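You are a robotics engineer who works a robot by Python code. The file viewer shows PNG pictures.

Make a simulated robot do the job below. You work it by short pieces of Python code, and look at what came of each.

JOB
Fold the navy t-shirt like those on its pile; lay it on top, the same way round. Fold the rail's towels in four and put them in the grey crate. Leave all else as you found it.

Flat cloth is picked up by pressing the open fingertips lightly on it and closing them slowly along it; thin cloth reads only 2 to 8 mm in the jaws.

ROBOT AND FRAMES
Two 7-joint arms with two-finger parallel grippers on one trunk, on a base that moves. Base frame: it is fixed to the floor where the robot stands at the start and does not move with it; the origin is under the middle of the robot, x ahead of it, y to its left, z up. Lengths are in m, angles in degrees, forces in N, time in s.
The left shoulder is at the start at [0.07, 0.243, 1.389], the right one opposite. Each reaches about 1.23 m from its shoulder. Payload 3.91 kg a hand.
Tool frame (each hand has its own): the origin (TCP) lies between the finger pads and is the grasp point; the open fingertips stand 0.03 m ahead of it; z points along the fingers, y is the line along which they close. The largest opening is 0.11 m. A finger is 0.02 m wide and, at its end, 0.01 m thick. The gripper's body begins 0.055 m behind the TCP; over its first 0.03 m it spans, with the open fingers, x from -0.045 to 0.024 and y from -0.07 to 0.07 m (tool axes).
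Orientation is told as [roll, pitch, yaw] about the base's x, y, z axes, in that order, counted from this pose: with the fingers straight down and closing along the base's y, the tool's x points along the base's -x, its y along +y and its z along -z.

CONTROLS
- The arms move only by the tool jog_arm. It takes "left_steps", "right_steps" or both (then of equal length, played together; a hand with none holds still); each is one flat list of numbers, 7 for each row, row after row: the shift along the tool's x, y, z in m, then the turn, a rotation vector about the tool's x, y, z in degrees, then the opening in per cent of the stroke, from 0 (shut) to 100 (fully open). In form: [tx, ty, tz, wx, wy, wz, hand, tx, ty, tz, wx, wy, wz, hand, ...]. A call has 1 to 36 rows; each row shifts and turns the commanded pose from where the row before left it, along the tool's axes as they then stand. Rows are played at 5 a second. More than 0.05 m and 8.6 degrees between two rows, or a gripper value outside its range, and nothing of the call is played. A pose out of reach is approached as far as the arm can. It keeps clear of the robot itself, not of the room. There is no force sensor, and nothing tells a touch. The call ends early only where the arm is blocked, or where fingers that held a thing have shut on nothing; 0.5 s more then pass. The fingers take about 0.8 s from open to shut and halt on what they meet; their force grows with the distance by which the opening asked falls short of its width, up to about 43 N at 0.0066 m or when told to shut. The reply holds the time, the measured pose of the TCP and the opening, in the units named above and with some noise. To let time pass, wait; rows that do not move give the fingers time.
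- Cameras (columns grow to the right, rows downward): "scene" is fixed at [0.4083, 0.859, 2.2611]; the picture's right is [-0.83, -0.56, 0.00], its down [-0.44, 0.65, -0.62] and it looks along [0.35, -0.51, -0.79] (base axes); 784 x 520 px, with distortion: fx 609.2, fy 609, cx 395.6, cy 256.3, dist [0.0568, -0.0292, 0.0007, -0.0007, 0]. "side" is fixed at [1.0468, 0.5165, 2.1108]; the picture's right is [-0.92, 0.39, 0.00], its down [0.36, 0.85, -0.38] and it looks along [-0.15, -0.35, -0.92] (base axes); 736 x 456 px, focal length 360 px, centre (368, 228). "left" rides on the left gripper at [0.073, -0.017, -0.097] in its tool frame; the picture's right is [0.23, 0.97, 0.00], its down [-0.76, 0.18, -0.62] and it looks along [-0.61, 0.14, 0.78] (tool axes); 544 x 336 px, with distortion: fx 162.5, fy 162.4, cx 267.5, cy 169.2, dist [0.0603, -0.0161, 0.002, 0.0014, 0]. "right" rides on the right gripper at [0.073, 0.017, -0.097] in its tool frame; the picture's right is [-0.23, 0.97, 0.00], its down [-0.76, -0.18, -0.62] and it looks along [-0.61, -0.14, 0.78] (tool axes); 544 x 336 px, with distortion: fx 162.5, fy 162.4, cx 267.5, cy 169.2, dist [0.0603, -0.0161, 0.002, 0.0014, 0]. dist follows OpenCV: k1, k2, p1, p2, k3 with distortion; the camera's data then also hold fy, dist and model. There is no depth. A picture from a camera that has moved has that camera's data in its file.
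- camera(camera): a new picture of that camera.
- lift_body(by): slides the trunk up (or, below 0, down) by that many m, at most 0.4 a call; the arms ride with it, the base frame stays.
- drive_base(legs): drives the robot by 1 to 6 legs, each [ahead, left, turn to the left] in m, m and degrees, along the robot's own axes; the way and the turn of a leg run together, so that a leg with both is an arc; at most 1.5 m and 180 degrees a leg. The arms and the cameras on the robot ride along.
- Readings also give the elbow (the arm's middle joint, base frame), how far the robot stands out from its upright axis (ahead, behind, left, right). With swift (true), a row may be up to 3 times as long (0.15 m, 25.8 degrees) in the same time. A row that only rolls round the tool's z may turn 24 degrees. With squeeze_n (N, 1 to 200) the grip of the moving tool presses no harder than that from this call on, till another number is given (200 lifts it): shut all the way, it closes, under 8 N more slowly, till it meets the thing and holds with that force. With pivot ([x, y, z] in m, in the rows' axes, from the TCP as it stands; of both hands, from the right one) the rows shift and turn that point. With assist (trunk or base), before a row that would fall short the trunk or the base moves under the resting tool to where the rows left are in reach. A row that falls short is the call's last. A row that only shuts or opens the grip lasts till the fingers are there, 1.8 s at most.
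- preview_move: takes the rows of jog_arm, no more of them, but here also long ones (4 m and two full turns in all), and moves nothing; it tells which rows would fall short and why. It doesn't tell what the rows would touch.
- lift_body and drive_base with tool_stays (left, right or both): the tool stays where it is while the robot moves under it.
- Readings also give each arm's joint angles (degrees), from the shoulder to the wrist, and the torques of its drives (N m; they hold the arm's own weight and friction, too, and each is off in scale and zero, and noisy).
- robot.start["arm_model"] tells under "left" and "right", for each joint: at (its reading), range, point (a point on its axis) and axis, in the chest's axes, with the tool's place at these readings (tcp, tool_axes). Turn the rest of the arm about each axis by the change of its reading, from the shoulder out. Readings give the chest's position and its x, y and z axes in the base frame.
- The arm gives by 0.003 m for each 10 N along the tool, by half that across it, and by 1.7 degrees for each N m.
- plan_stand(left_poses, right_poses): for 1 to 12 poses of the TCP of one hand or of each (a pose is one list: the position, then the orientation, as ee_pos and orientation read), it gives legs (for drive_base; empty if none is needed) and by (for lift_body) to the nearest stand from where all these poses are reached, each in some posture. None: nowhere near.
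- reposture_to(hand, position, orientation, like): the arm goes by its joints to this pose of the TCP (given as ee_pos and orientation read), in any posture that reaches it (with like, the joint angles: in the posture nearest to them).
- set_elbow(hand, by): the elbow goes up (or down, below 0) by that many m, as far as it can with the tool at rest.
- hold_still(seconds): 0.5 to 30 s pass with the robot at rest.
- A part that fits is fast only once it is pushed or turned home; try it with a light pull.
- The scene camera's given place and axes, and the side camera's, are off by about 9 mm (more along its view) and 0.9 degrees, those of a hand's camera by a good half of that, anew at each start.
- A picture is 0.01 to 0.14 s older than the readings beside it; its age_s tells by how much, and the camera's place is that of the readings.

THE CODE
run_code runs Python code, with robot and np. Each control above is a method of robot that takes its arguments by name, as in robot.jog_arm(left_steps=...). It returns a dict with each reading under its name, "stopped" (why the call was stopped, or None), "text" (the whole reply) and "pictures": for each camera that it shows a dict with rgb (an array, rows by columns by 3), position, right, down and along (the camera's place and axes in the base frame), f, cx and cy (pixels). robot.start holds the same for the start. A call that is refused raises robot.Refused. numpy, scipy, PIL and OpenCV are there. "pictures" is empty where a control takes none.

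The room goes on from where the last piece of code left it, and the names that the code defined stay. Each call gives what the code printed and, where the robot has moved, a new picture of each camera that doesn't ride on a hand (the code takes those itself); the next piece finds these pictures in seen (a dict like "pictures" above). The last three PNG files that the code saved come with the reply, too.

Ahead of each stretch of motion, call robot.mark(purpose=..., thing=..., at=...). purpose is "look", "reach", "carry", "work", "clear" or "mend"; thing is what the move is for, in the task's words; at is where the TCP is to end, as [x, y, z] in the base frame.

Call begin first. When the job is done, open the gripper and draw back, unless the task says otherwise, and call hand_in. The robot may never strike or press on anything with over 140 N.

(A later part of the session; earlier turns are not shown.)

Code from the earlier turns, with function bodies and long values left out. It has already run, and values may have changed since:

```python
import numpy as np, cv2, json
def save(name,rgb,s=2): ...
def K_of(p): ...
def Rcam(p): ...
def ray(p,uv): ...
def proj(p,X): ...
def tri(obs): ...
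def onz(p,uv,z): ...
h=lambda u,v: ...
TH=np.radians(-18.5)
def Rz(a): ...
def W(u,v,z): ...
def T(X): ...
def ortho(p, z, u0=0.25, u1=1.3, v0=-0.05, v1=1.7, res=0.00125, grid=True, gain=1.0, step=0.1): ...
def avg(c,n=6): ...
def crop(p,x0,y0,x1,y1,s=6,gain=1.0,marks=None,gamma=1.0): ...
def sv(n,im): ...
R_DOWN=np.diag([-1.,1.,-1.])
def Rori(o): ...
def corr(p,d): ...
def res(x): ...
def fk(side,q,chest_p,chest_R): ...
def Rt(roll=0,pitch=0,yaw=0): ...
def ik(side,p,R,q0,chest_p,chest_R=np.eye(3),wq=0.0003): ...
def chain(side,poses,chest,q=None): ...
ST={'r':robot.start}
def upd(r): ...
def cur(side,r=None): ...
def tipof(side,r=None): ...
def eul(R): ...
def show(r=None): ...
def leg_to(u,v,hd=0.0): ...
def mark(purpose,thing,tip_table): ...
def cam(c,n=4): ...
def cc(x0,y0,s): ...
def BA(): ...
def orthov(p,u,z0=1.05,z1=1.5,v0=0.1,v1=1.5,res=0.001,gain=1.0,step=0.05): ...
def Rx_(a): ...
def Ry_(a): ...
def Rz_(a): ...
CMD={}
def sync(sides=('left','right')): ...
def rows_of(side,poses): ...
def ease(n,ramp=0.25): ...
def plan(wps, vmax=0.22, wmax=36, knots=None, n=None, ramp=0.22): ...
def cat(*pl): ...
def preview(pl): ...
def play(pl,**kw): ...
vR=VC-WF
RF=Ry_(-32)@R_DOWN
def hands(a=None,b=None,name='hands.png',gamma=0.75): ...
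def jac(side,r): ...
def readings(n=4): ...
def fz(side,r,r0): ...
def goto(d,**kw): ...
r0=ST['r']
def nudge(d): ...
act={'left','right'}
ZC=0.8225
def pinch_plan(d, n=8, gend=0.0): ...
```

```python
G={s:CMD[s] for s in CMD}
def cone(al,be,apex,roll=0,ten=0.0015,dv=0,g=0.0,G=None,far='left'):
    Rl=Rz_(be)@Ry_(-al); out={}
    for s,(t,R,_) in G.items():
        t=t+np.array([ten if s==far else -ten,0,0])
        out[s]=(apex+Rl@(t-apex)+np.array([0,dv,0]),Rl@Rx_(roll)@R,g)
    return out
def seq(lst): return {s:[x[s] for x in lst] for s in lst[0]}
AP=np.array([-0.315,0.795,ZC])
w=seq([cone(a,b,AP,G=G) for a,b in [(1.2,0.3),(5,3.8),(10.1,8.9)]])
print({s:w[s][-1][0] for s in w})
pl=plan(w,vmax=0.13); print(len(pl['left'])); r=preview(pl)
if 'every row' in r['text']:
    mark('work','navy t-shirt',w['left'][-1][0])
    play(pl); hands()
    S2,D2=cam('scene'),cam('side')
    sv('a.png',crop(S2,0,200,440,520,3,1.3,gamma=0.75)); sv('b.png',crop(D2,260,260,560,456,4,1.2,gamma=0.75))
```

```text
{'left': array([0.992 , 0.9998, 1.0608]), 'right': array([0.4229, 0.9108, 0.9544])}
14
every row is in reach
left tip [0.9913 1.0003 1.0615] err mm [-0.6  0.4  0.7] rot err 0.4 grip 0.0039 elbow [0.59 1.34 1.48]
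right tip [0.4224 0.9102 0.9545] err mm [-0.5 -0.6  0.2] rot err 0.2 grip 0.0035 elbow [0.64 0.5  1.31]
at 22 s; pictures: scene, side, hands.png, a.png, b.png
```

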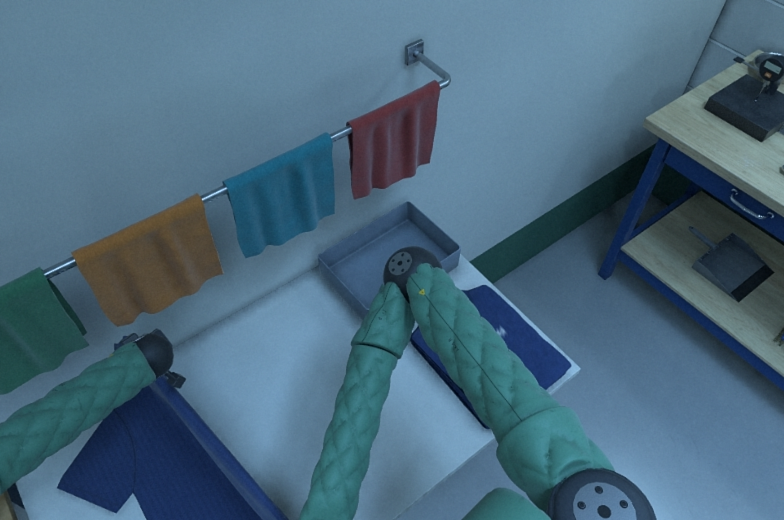

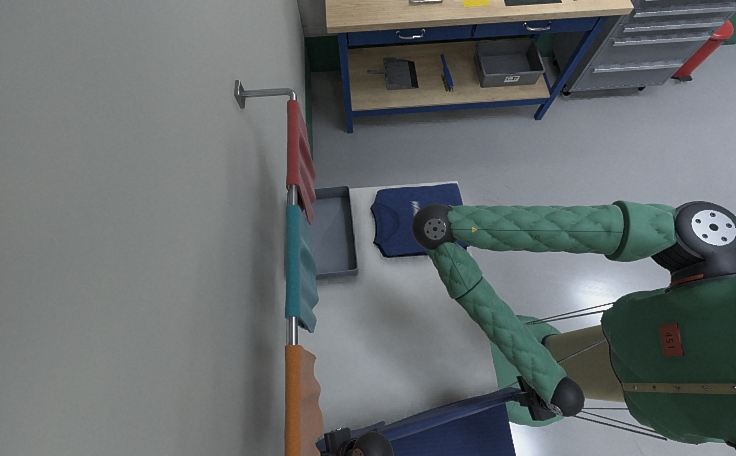

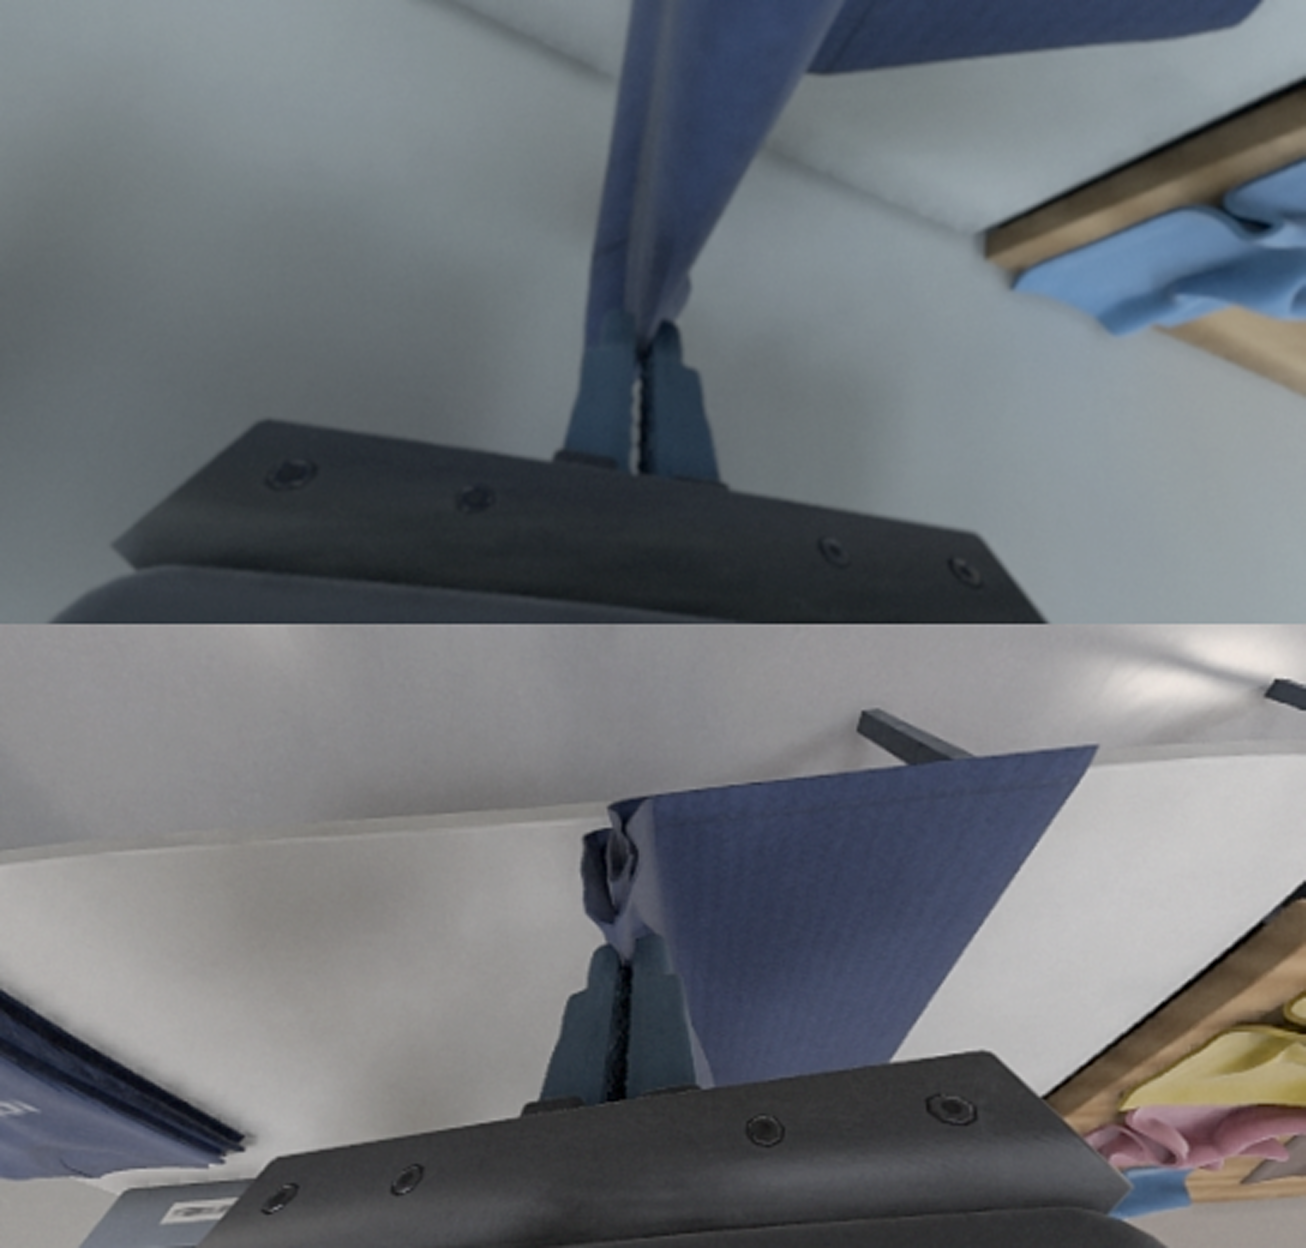

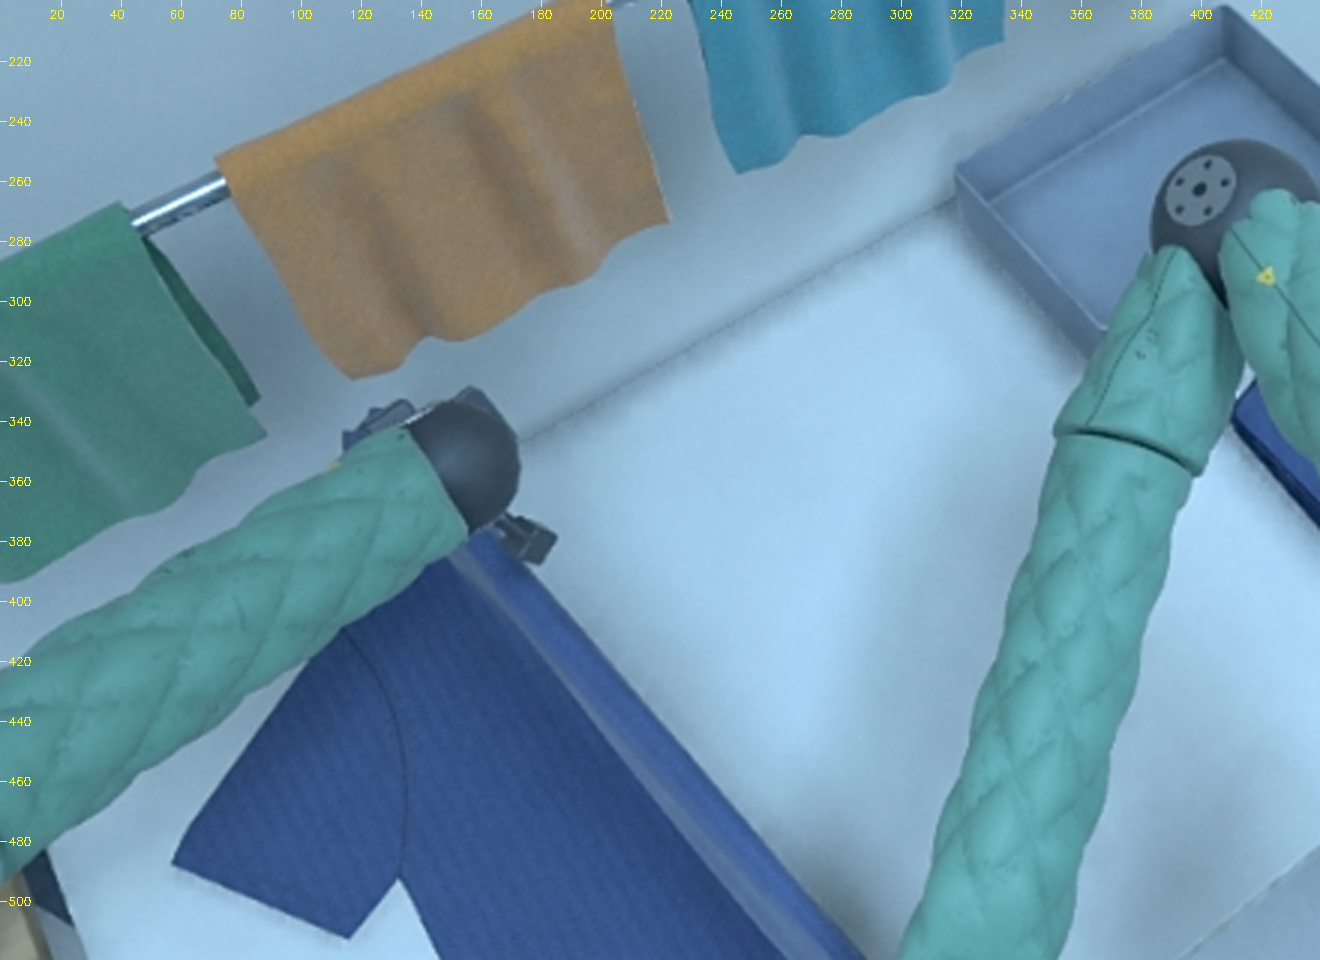

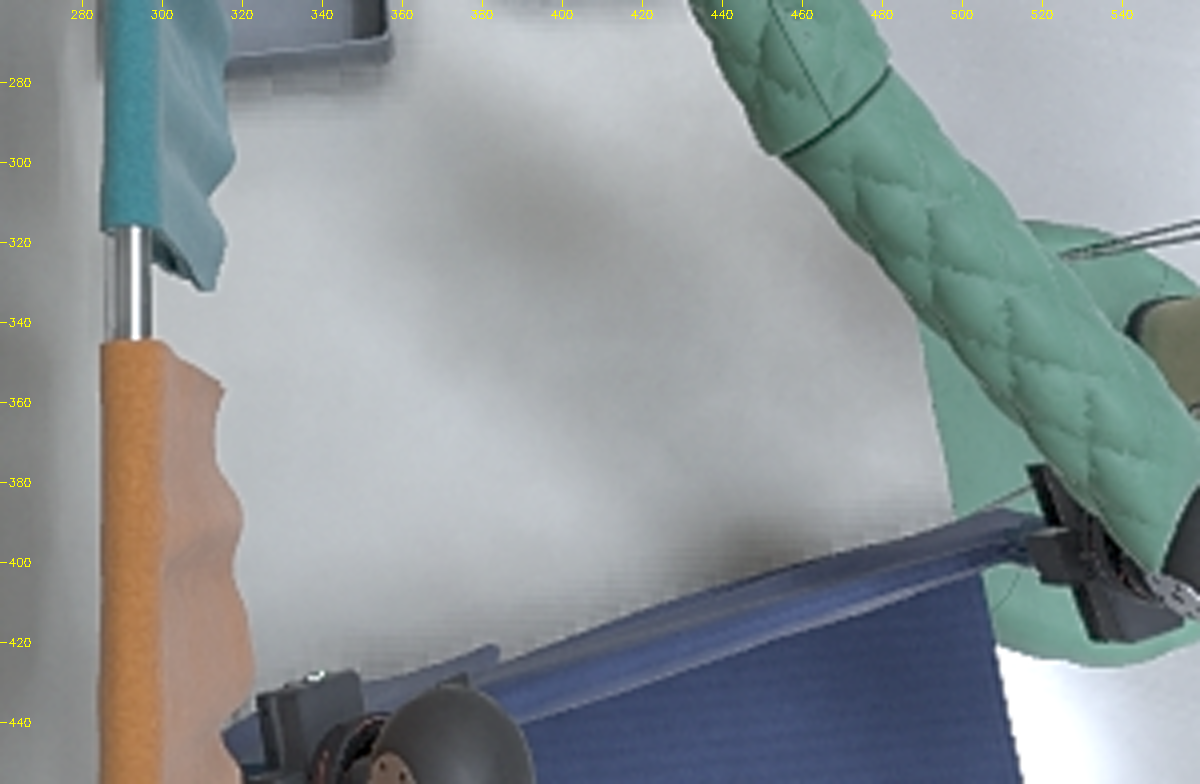

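```python
def lift_z(d,dz): return {s:(t+np.array([0,0,dz]),R,g) for s,(t,R,g) in d.items()}
w=seq([cone(8.8,6.5,AP,G=G),cone(5.2,2.7,AP,roll=6,dv=-0.004,G=G),lift_z(cone(1.8,0.4,AP,roll=16,dv=-0.022,G=G),0.008),lift_z(cone(0,0,AP,roll=25,dv=-0.07,ten=0.0005,G=G),0.014)])
print({s:[x[0] for x in w[s]] for s in w})
pl=plan(w,vmax=0.11); print(len(pl['left'])); r=preview(pl)
if 'every row' in r['text']:
    mark('work','navy t-shirt',w['left'][-1][0])
    play(pl); hands()
    S2,D2=cam('scene'),cam('side')
    sv('a.png',np.hstack([ortho(S2,ZC,0.35,1.15,0.5,1.35,0.001,step=0.05,gain=1.5),ortho(D2,ZC,0.35,1.15,0.5,1.05,0.001,step=0.05,gain=1.4)]))
```

```text
{'left': [array([1.0044, 0.9455, 1.0307]), array([1.0219, 0.8542, 0.9469]), array([1.0284, 0.7825, 0.8753]), array([1.0282, 0.7251, 0.8391])], 'right': [array([0.4299, 0.8801, 0.9374]), array([0.4396, 0.8268, 0.8901]), array([0.4431, 0.7785, 0.8532]), array([0.4445, 0.7252, 0.8354])]}
18
every row is in reach
left tip [1.0273 0.7236 0.8392] err mm [-0.9 -1.5  0.1] rot err 0.2 grip 0.0035 elbow [0.63 0.99 1.27]
right tip [0.444  0.7252 0.8358] err mm [-0.5 -0.1  0.4] rot err 0.4 grip 0.0035 elbow [0.42 0.18 1.25]
at 27 s; pictures: scene, side, hands.png, a.png
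```

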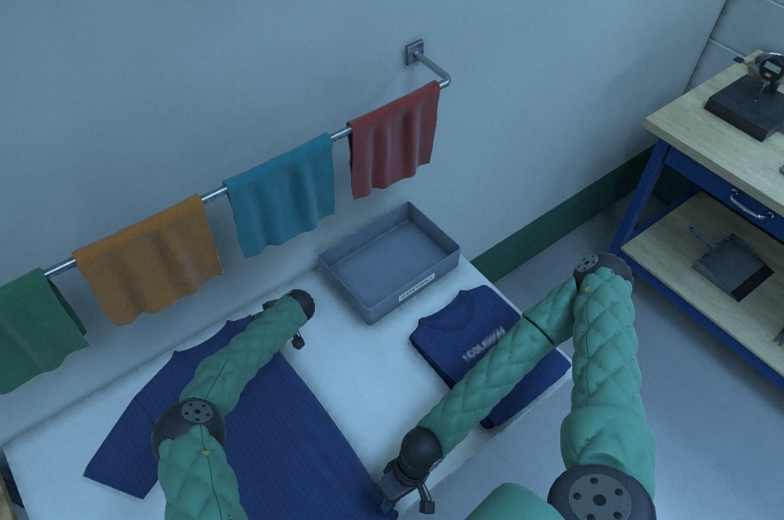

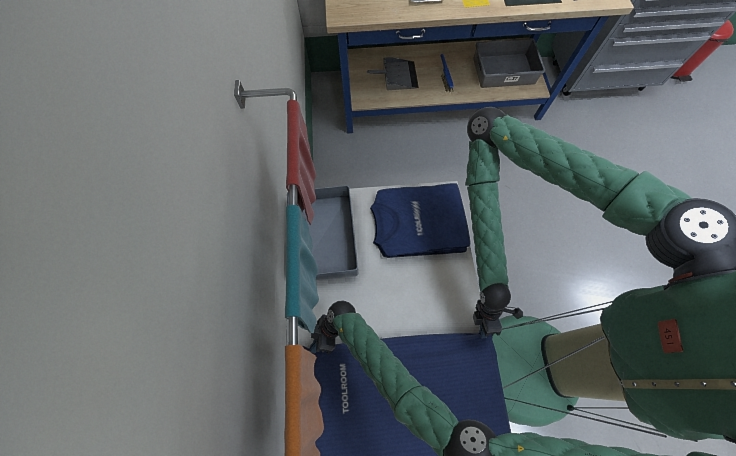

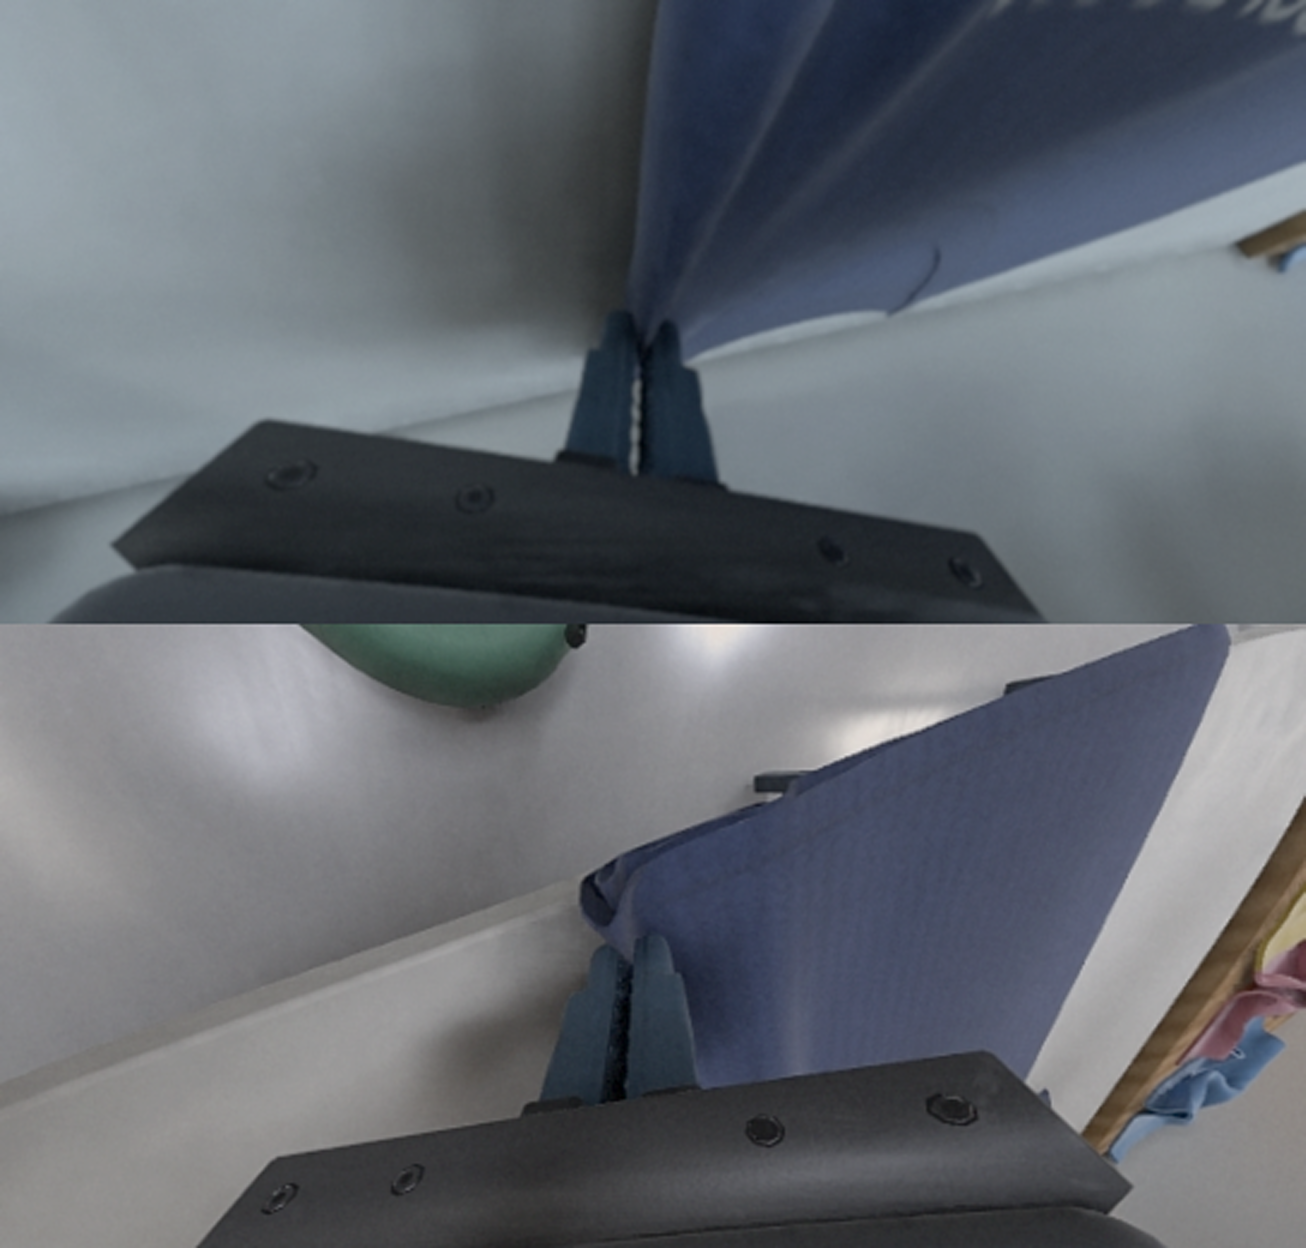

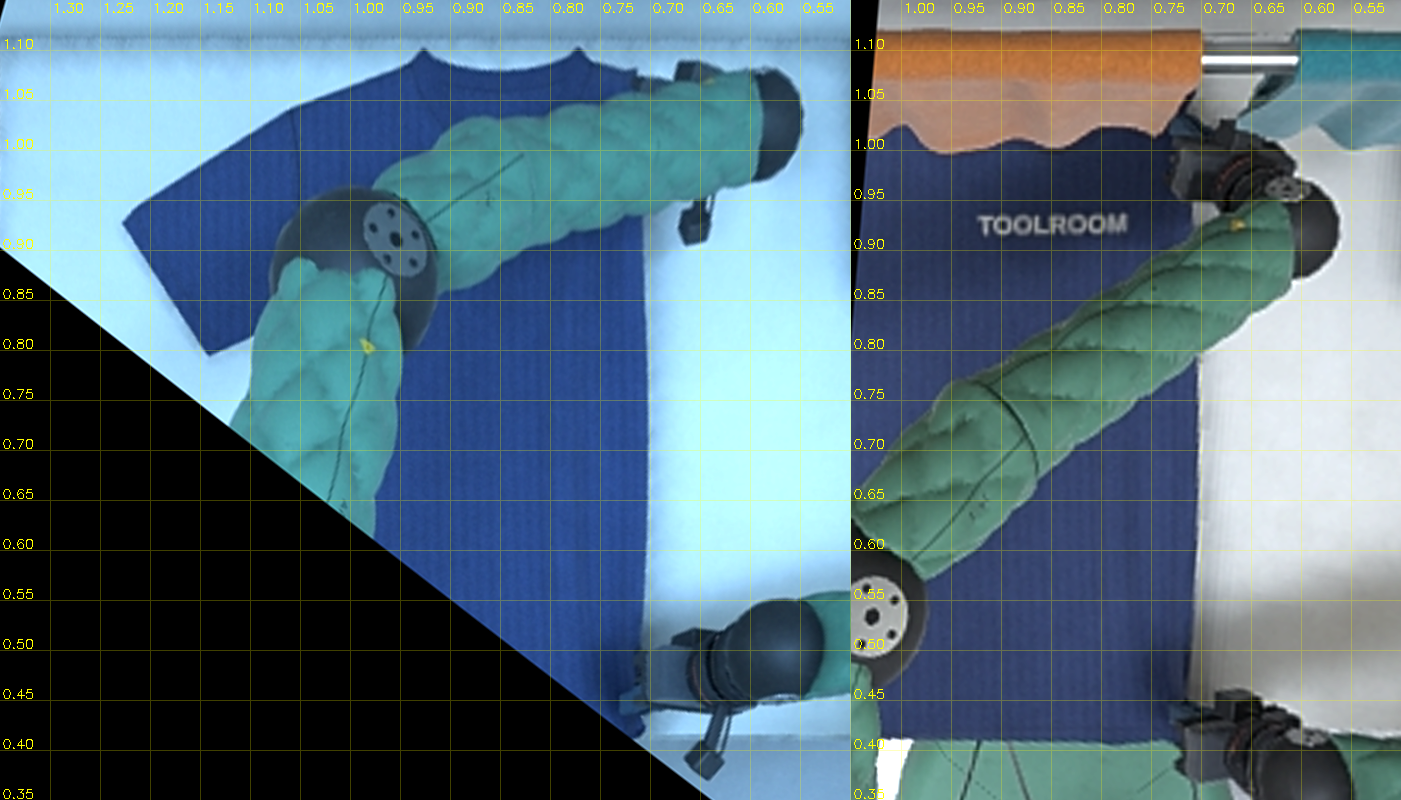

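```python
def release_plan(sides,g=0.024,n=2):
    return {s:[(CMD[s][0],CMD[s][1],g)]*n for s in sides}
def with_cmd(pl,fn):
    keep=dict(CMD)
    for s in pl: CMD[s]=pl[s][-1]
    out=fn(); CMD.update(keep); return cat(pl,out)
vL=0.987
def wps():
    w={}
    for s,Rend,u,z in [('left',RF,1.02,ZC+0.033),('right',R_DOWN,0.444,ZC+0.028)]:
        t,R,g=CMD[s]
        w[s]=[(t+np.array([0,-0.025,0.038]),R,0.026),((u,0.80,z+0.045),Rx_(14)@Rend,0.045),((u,0.95,z+0.025),Rend,0.058),((u,vL,z),Rend,0.058)]
    return plan(w,vmax=0.18)
pl=with_cmd(release_plan(['left','right'],n=3),wps); print(len(pl['left'])); r=preview(pl)
if 'every row' in r['text']:
    mark('clear','navy t-shirt',(0.444,0.70,0.90))
    play({s:p[:7] for s,p in pl.items()}) if False else None
    mark('reach','navy t-shirt',(0.444,vL,ZC+0.058))
    play(pl)
    L3,R3=cam('left'),cam('right'); hands(L3,R3)
    S2,D2=cam('scene'),cam('side')
    sv('a.png',np.hstack([ortho(S2,ZC,0.35,1.15,0.6,1.3,0.001,step=0.05,gain=1.5),ortho(D2,ZC,0.35,1.15,0.6,1.05,0.001,step=0.05,gain=1.4)]))
    sv('b.png',np.vstack([ortho(L3,ZC,0.88,1.15,0.65,1.3,0.0006,step=0.05,gain=1.4),ortho(R3,ZC,0.35,0.55,0.65,1.3,0.0006,step=0.05,gain=1.4)]))
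```

```text
17
every row is in reach
left tip [1.0197 0.987  0.8561] err mm [-0.3  0.   0.6] rot err 0.1 grip 0.0573 elbow [0.6  1.3  1.31]
right tip [0.4441 0.9875 0.8507] err mm [0.1 0.5 0.2] rot err 0.4 grip 0.0573 elbow [0.62 0.54 1.2 ]
at 31 s; pictures: scene, side, hands.png, a.png, b.png
```

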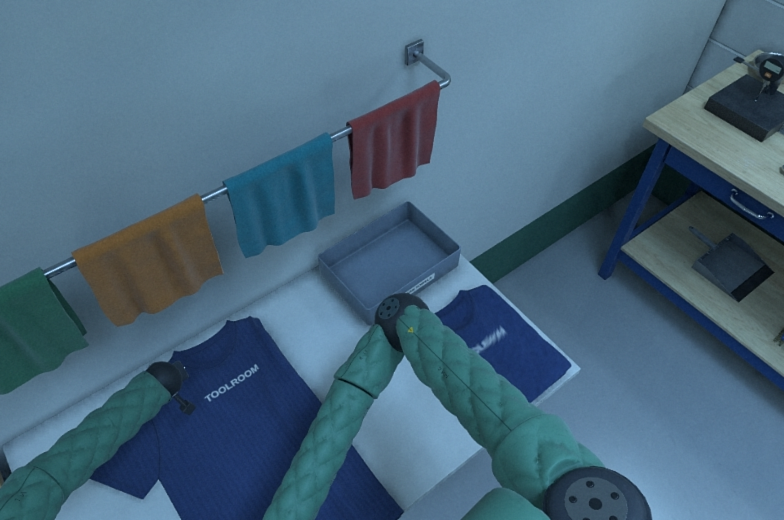

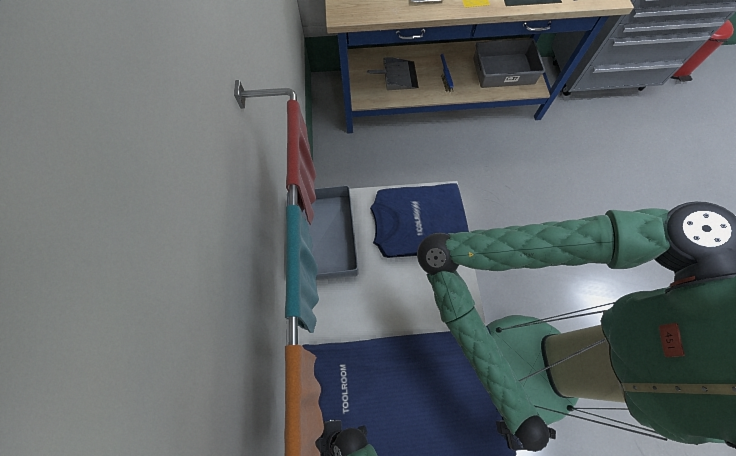

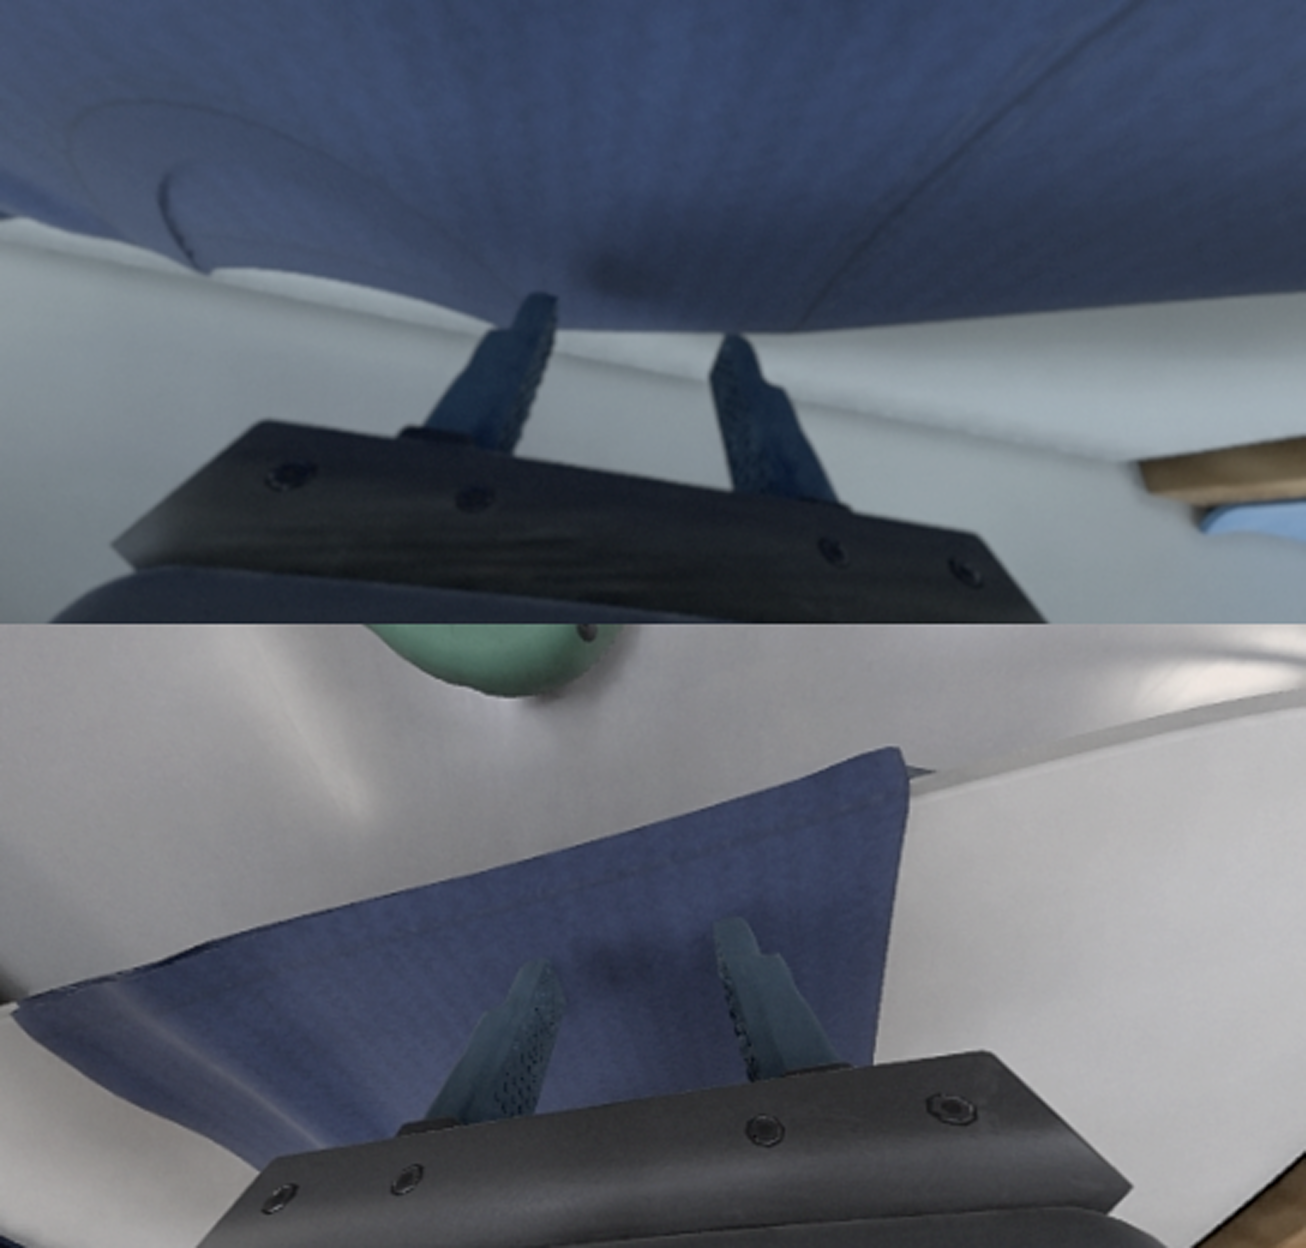

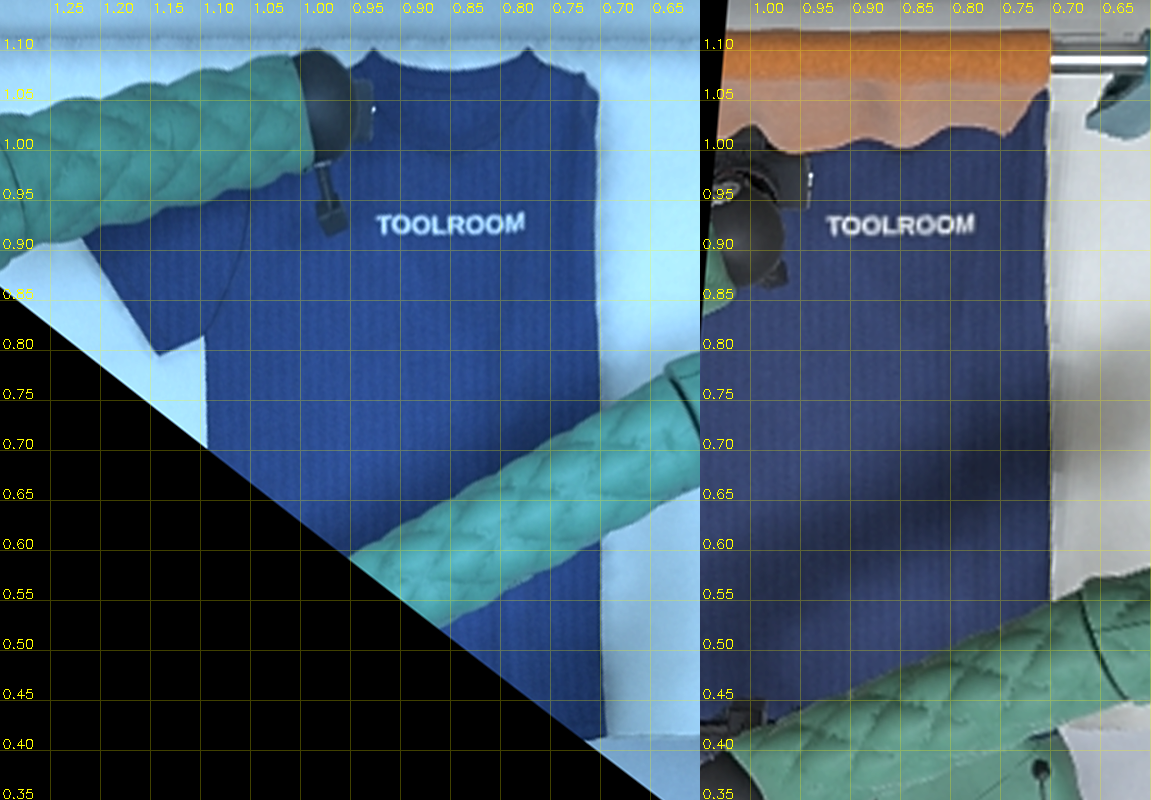

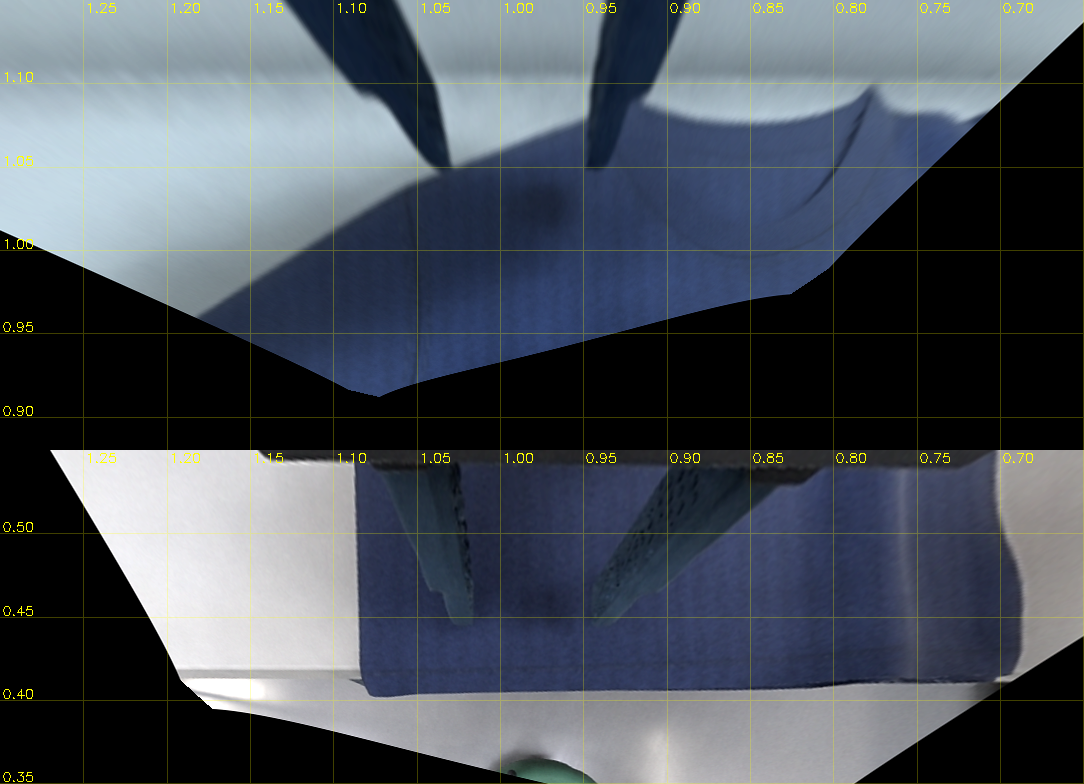

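```python
mark('reach','navy t-shirt',(0.444,0.975,ZC+0.03))
p1=plan({'left':[((1.02,0.980,0.8252),RF,0.058)],'right':[((0.444,0.975,0.8210),R_DOWN,0.058)]},vmax=0.05)
p1=cat(p1,{s:[p1[s][-1]] for s in p1})
pl=with_cmd(p1,lambda:pinch_plan({'left':(0,-0.027,0),'right':(0,-0.027,0)}))
play(pl); show(); hands()
```

```text
left tip [1.0199 0.9536 0.8273] err mm [-0.1 -0.8  2.1] rot err 0.2 grip 0.0039 elbow [0.61 1.27 1.29]
right tip [0.4445 0.9495 0.8227] err mm [0.5 0.1 1.7] rot err 0.4 grip 0.0039 elbow [0.61 0.5  1.2 ]
left tip [1.0199 0.9536 0.8273] eul [ -0.1 -32.2   0.1] grip 0.0039 q [80.4, 23.2, -116.9, 74.5, 50.5, -44.3, 78.7] tq [52.99, 0.01, 14.12, -2.57, 0.03, 0.36, 0.0] elbow [0.61 1.27 1.29]
right tip [0.4445 0.9495 0.8227] eul [0.4 0.  0.1] grip 0.0039 q [70.6, 14.6, -116.2, 120.7, -123.8, 74.8, -65.0] tq [36.45, -5.76, 13.13, 7.21, 0.07, 0.17, 0.54] elbow [0.61 0.5  1.2 ]
t 34.9 base [0.0432 0.8472] 0.0 chest [0.0548 0.8499 1.3873]
at 35 s; pictures: scene, side, hands.png
```

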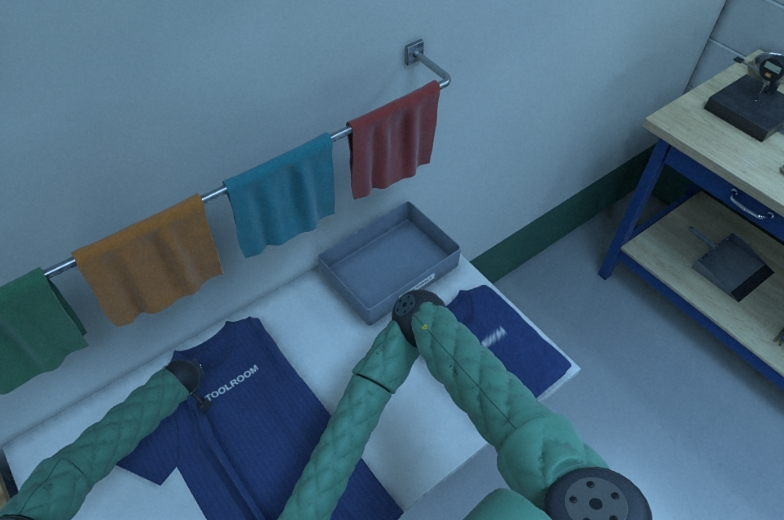

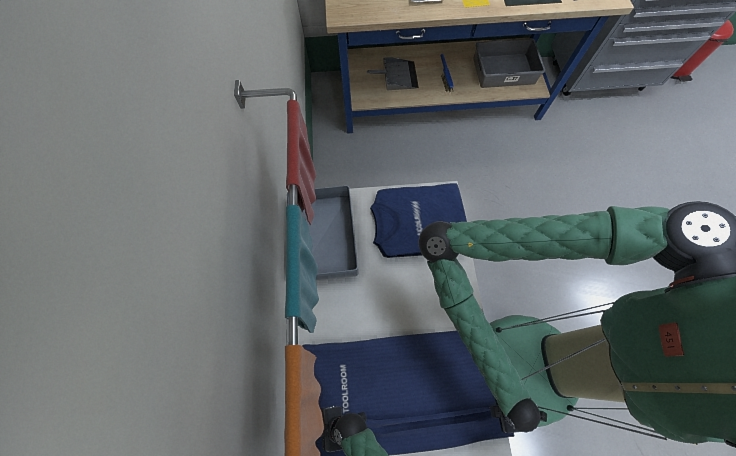

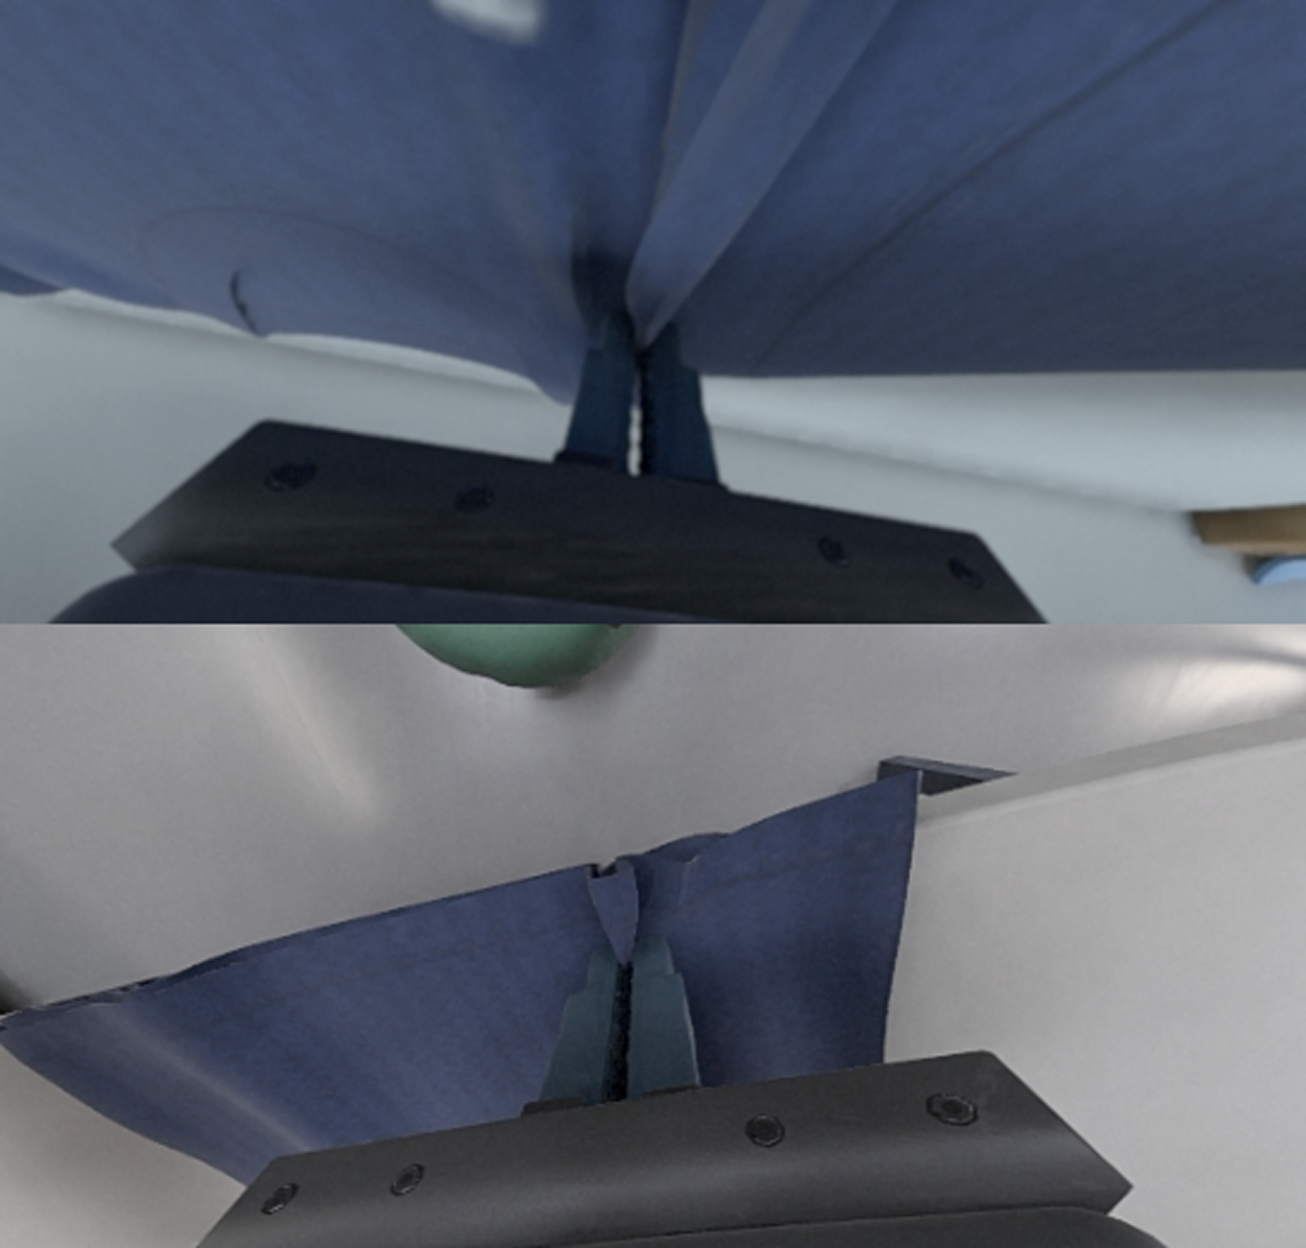

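```python
G={s:CMD[s] for s in CMD}
AP=np.array([-0.315,0.944,ZC])
w=seq([cone(a,b,AP,G=G) for a,b in [(1.2,-0.5),(5,-4.2),(10.6,-9.7)]])
print({s:w[s][-1][0] for s in w})
pl=plan(w,vmax=0.13); print(len(pl['left'])); r=preview(pl)
if 'every row' in r['text']:
    mark('work','navy t-shirt',w['left'][-1][0])
    play(pl); hands()
    S2,D2=cam('scene'),cam('side')
    sv('a.png',crop(S2,120,220,460,520,3,1.3,gamma=0.7)); sv('b.png',crop(D2,260,260,560,456,4,1.2,gamma=0.7))
```

```text
{'left': array([0.9812, 0.7329, 1.071 ]), 'right': array([0.4201, 0.8238, 0.9604])}
14
every row is in reach
left tip [0.98   0.7323 1.0715] err mm [-1.2 -0.7  0.5] rot err 0.1 grip 0.0039 elbow [0.64 1.19 1.41]
right tip [0.4199 0.824  0.9605] err mm [-0.2  0.3  0.1] rot err 0.4 grip 0.0039 elbow [0.6  0.4  1.28]
at 39 s; pictures: scene, side, hands.png, a.png, b.png
```

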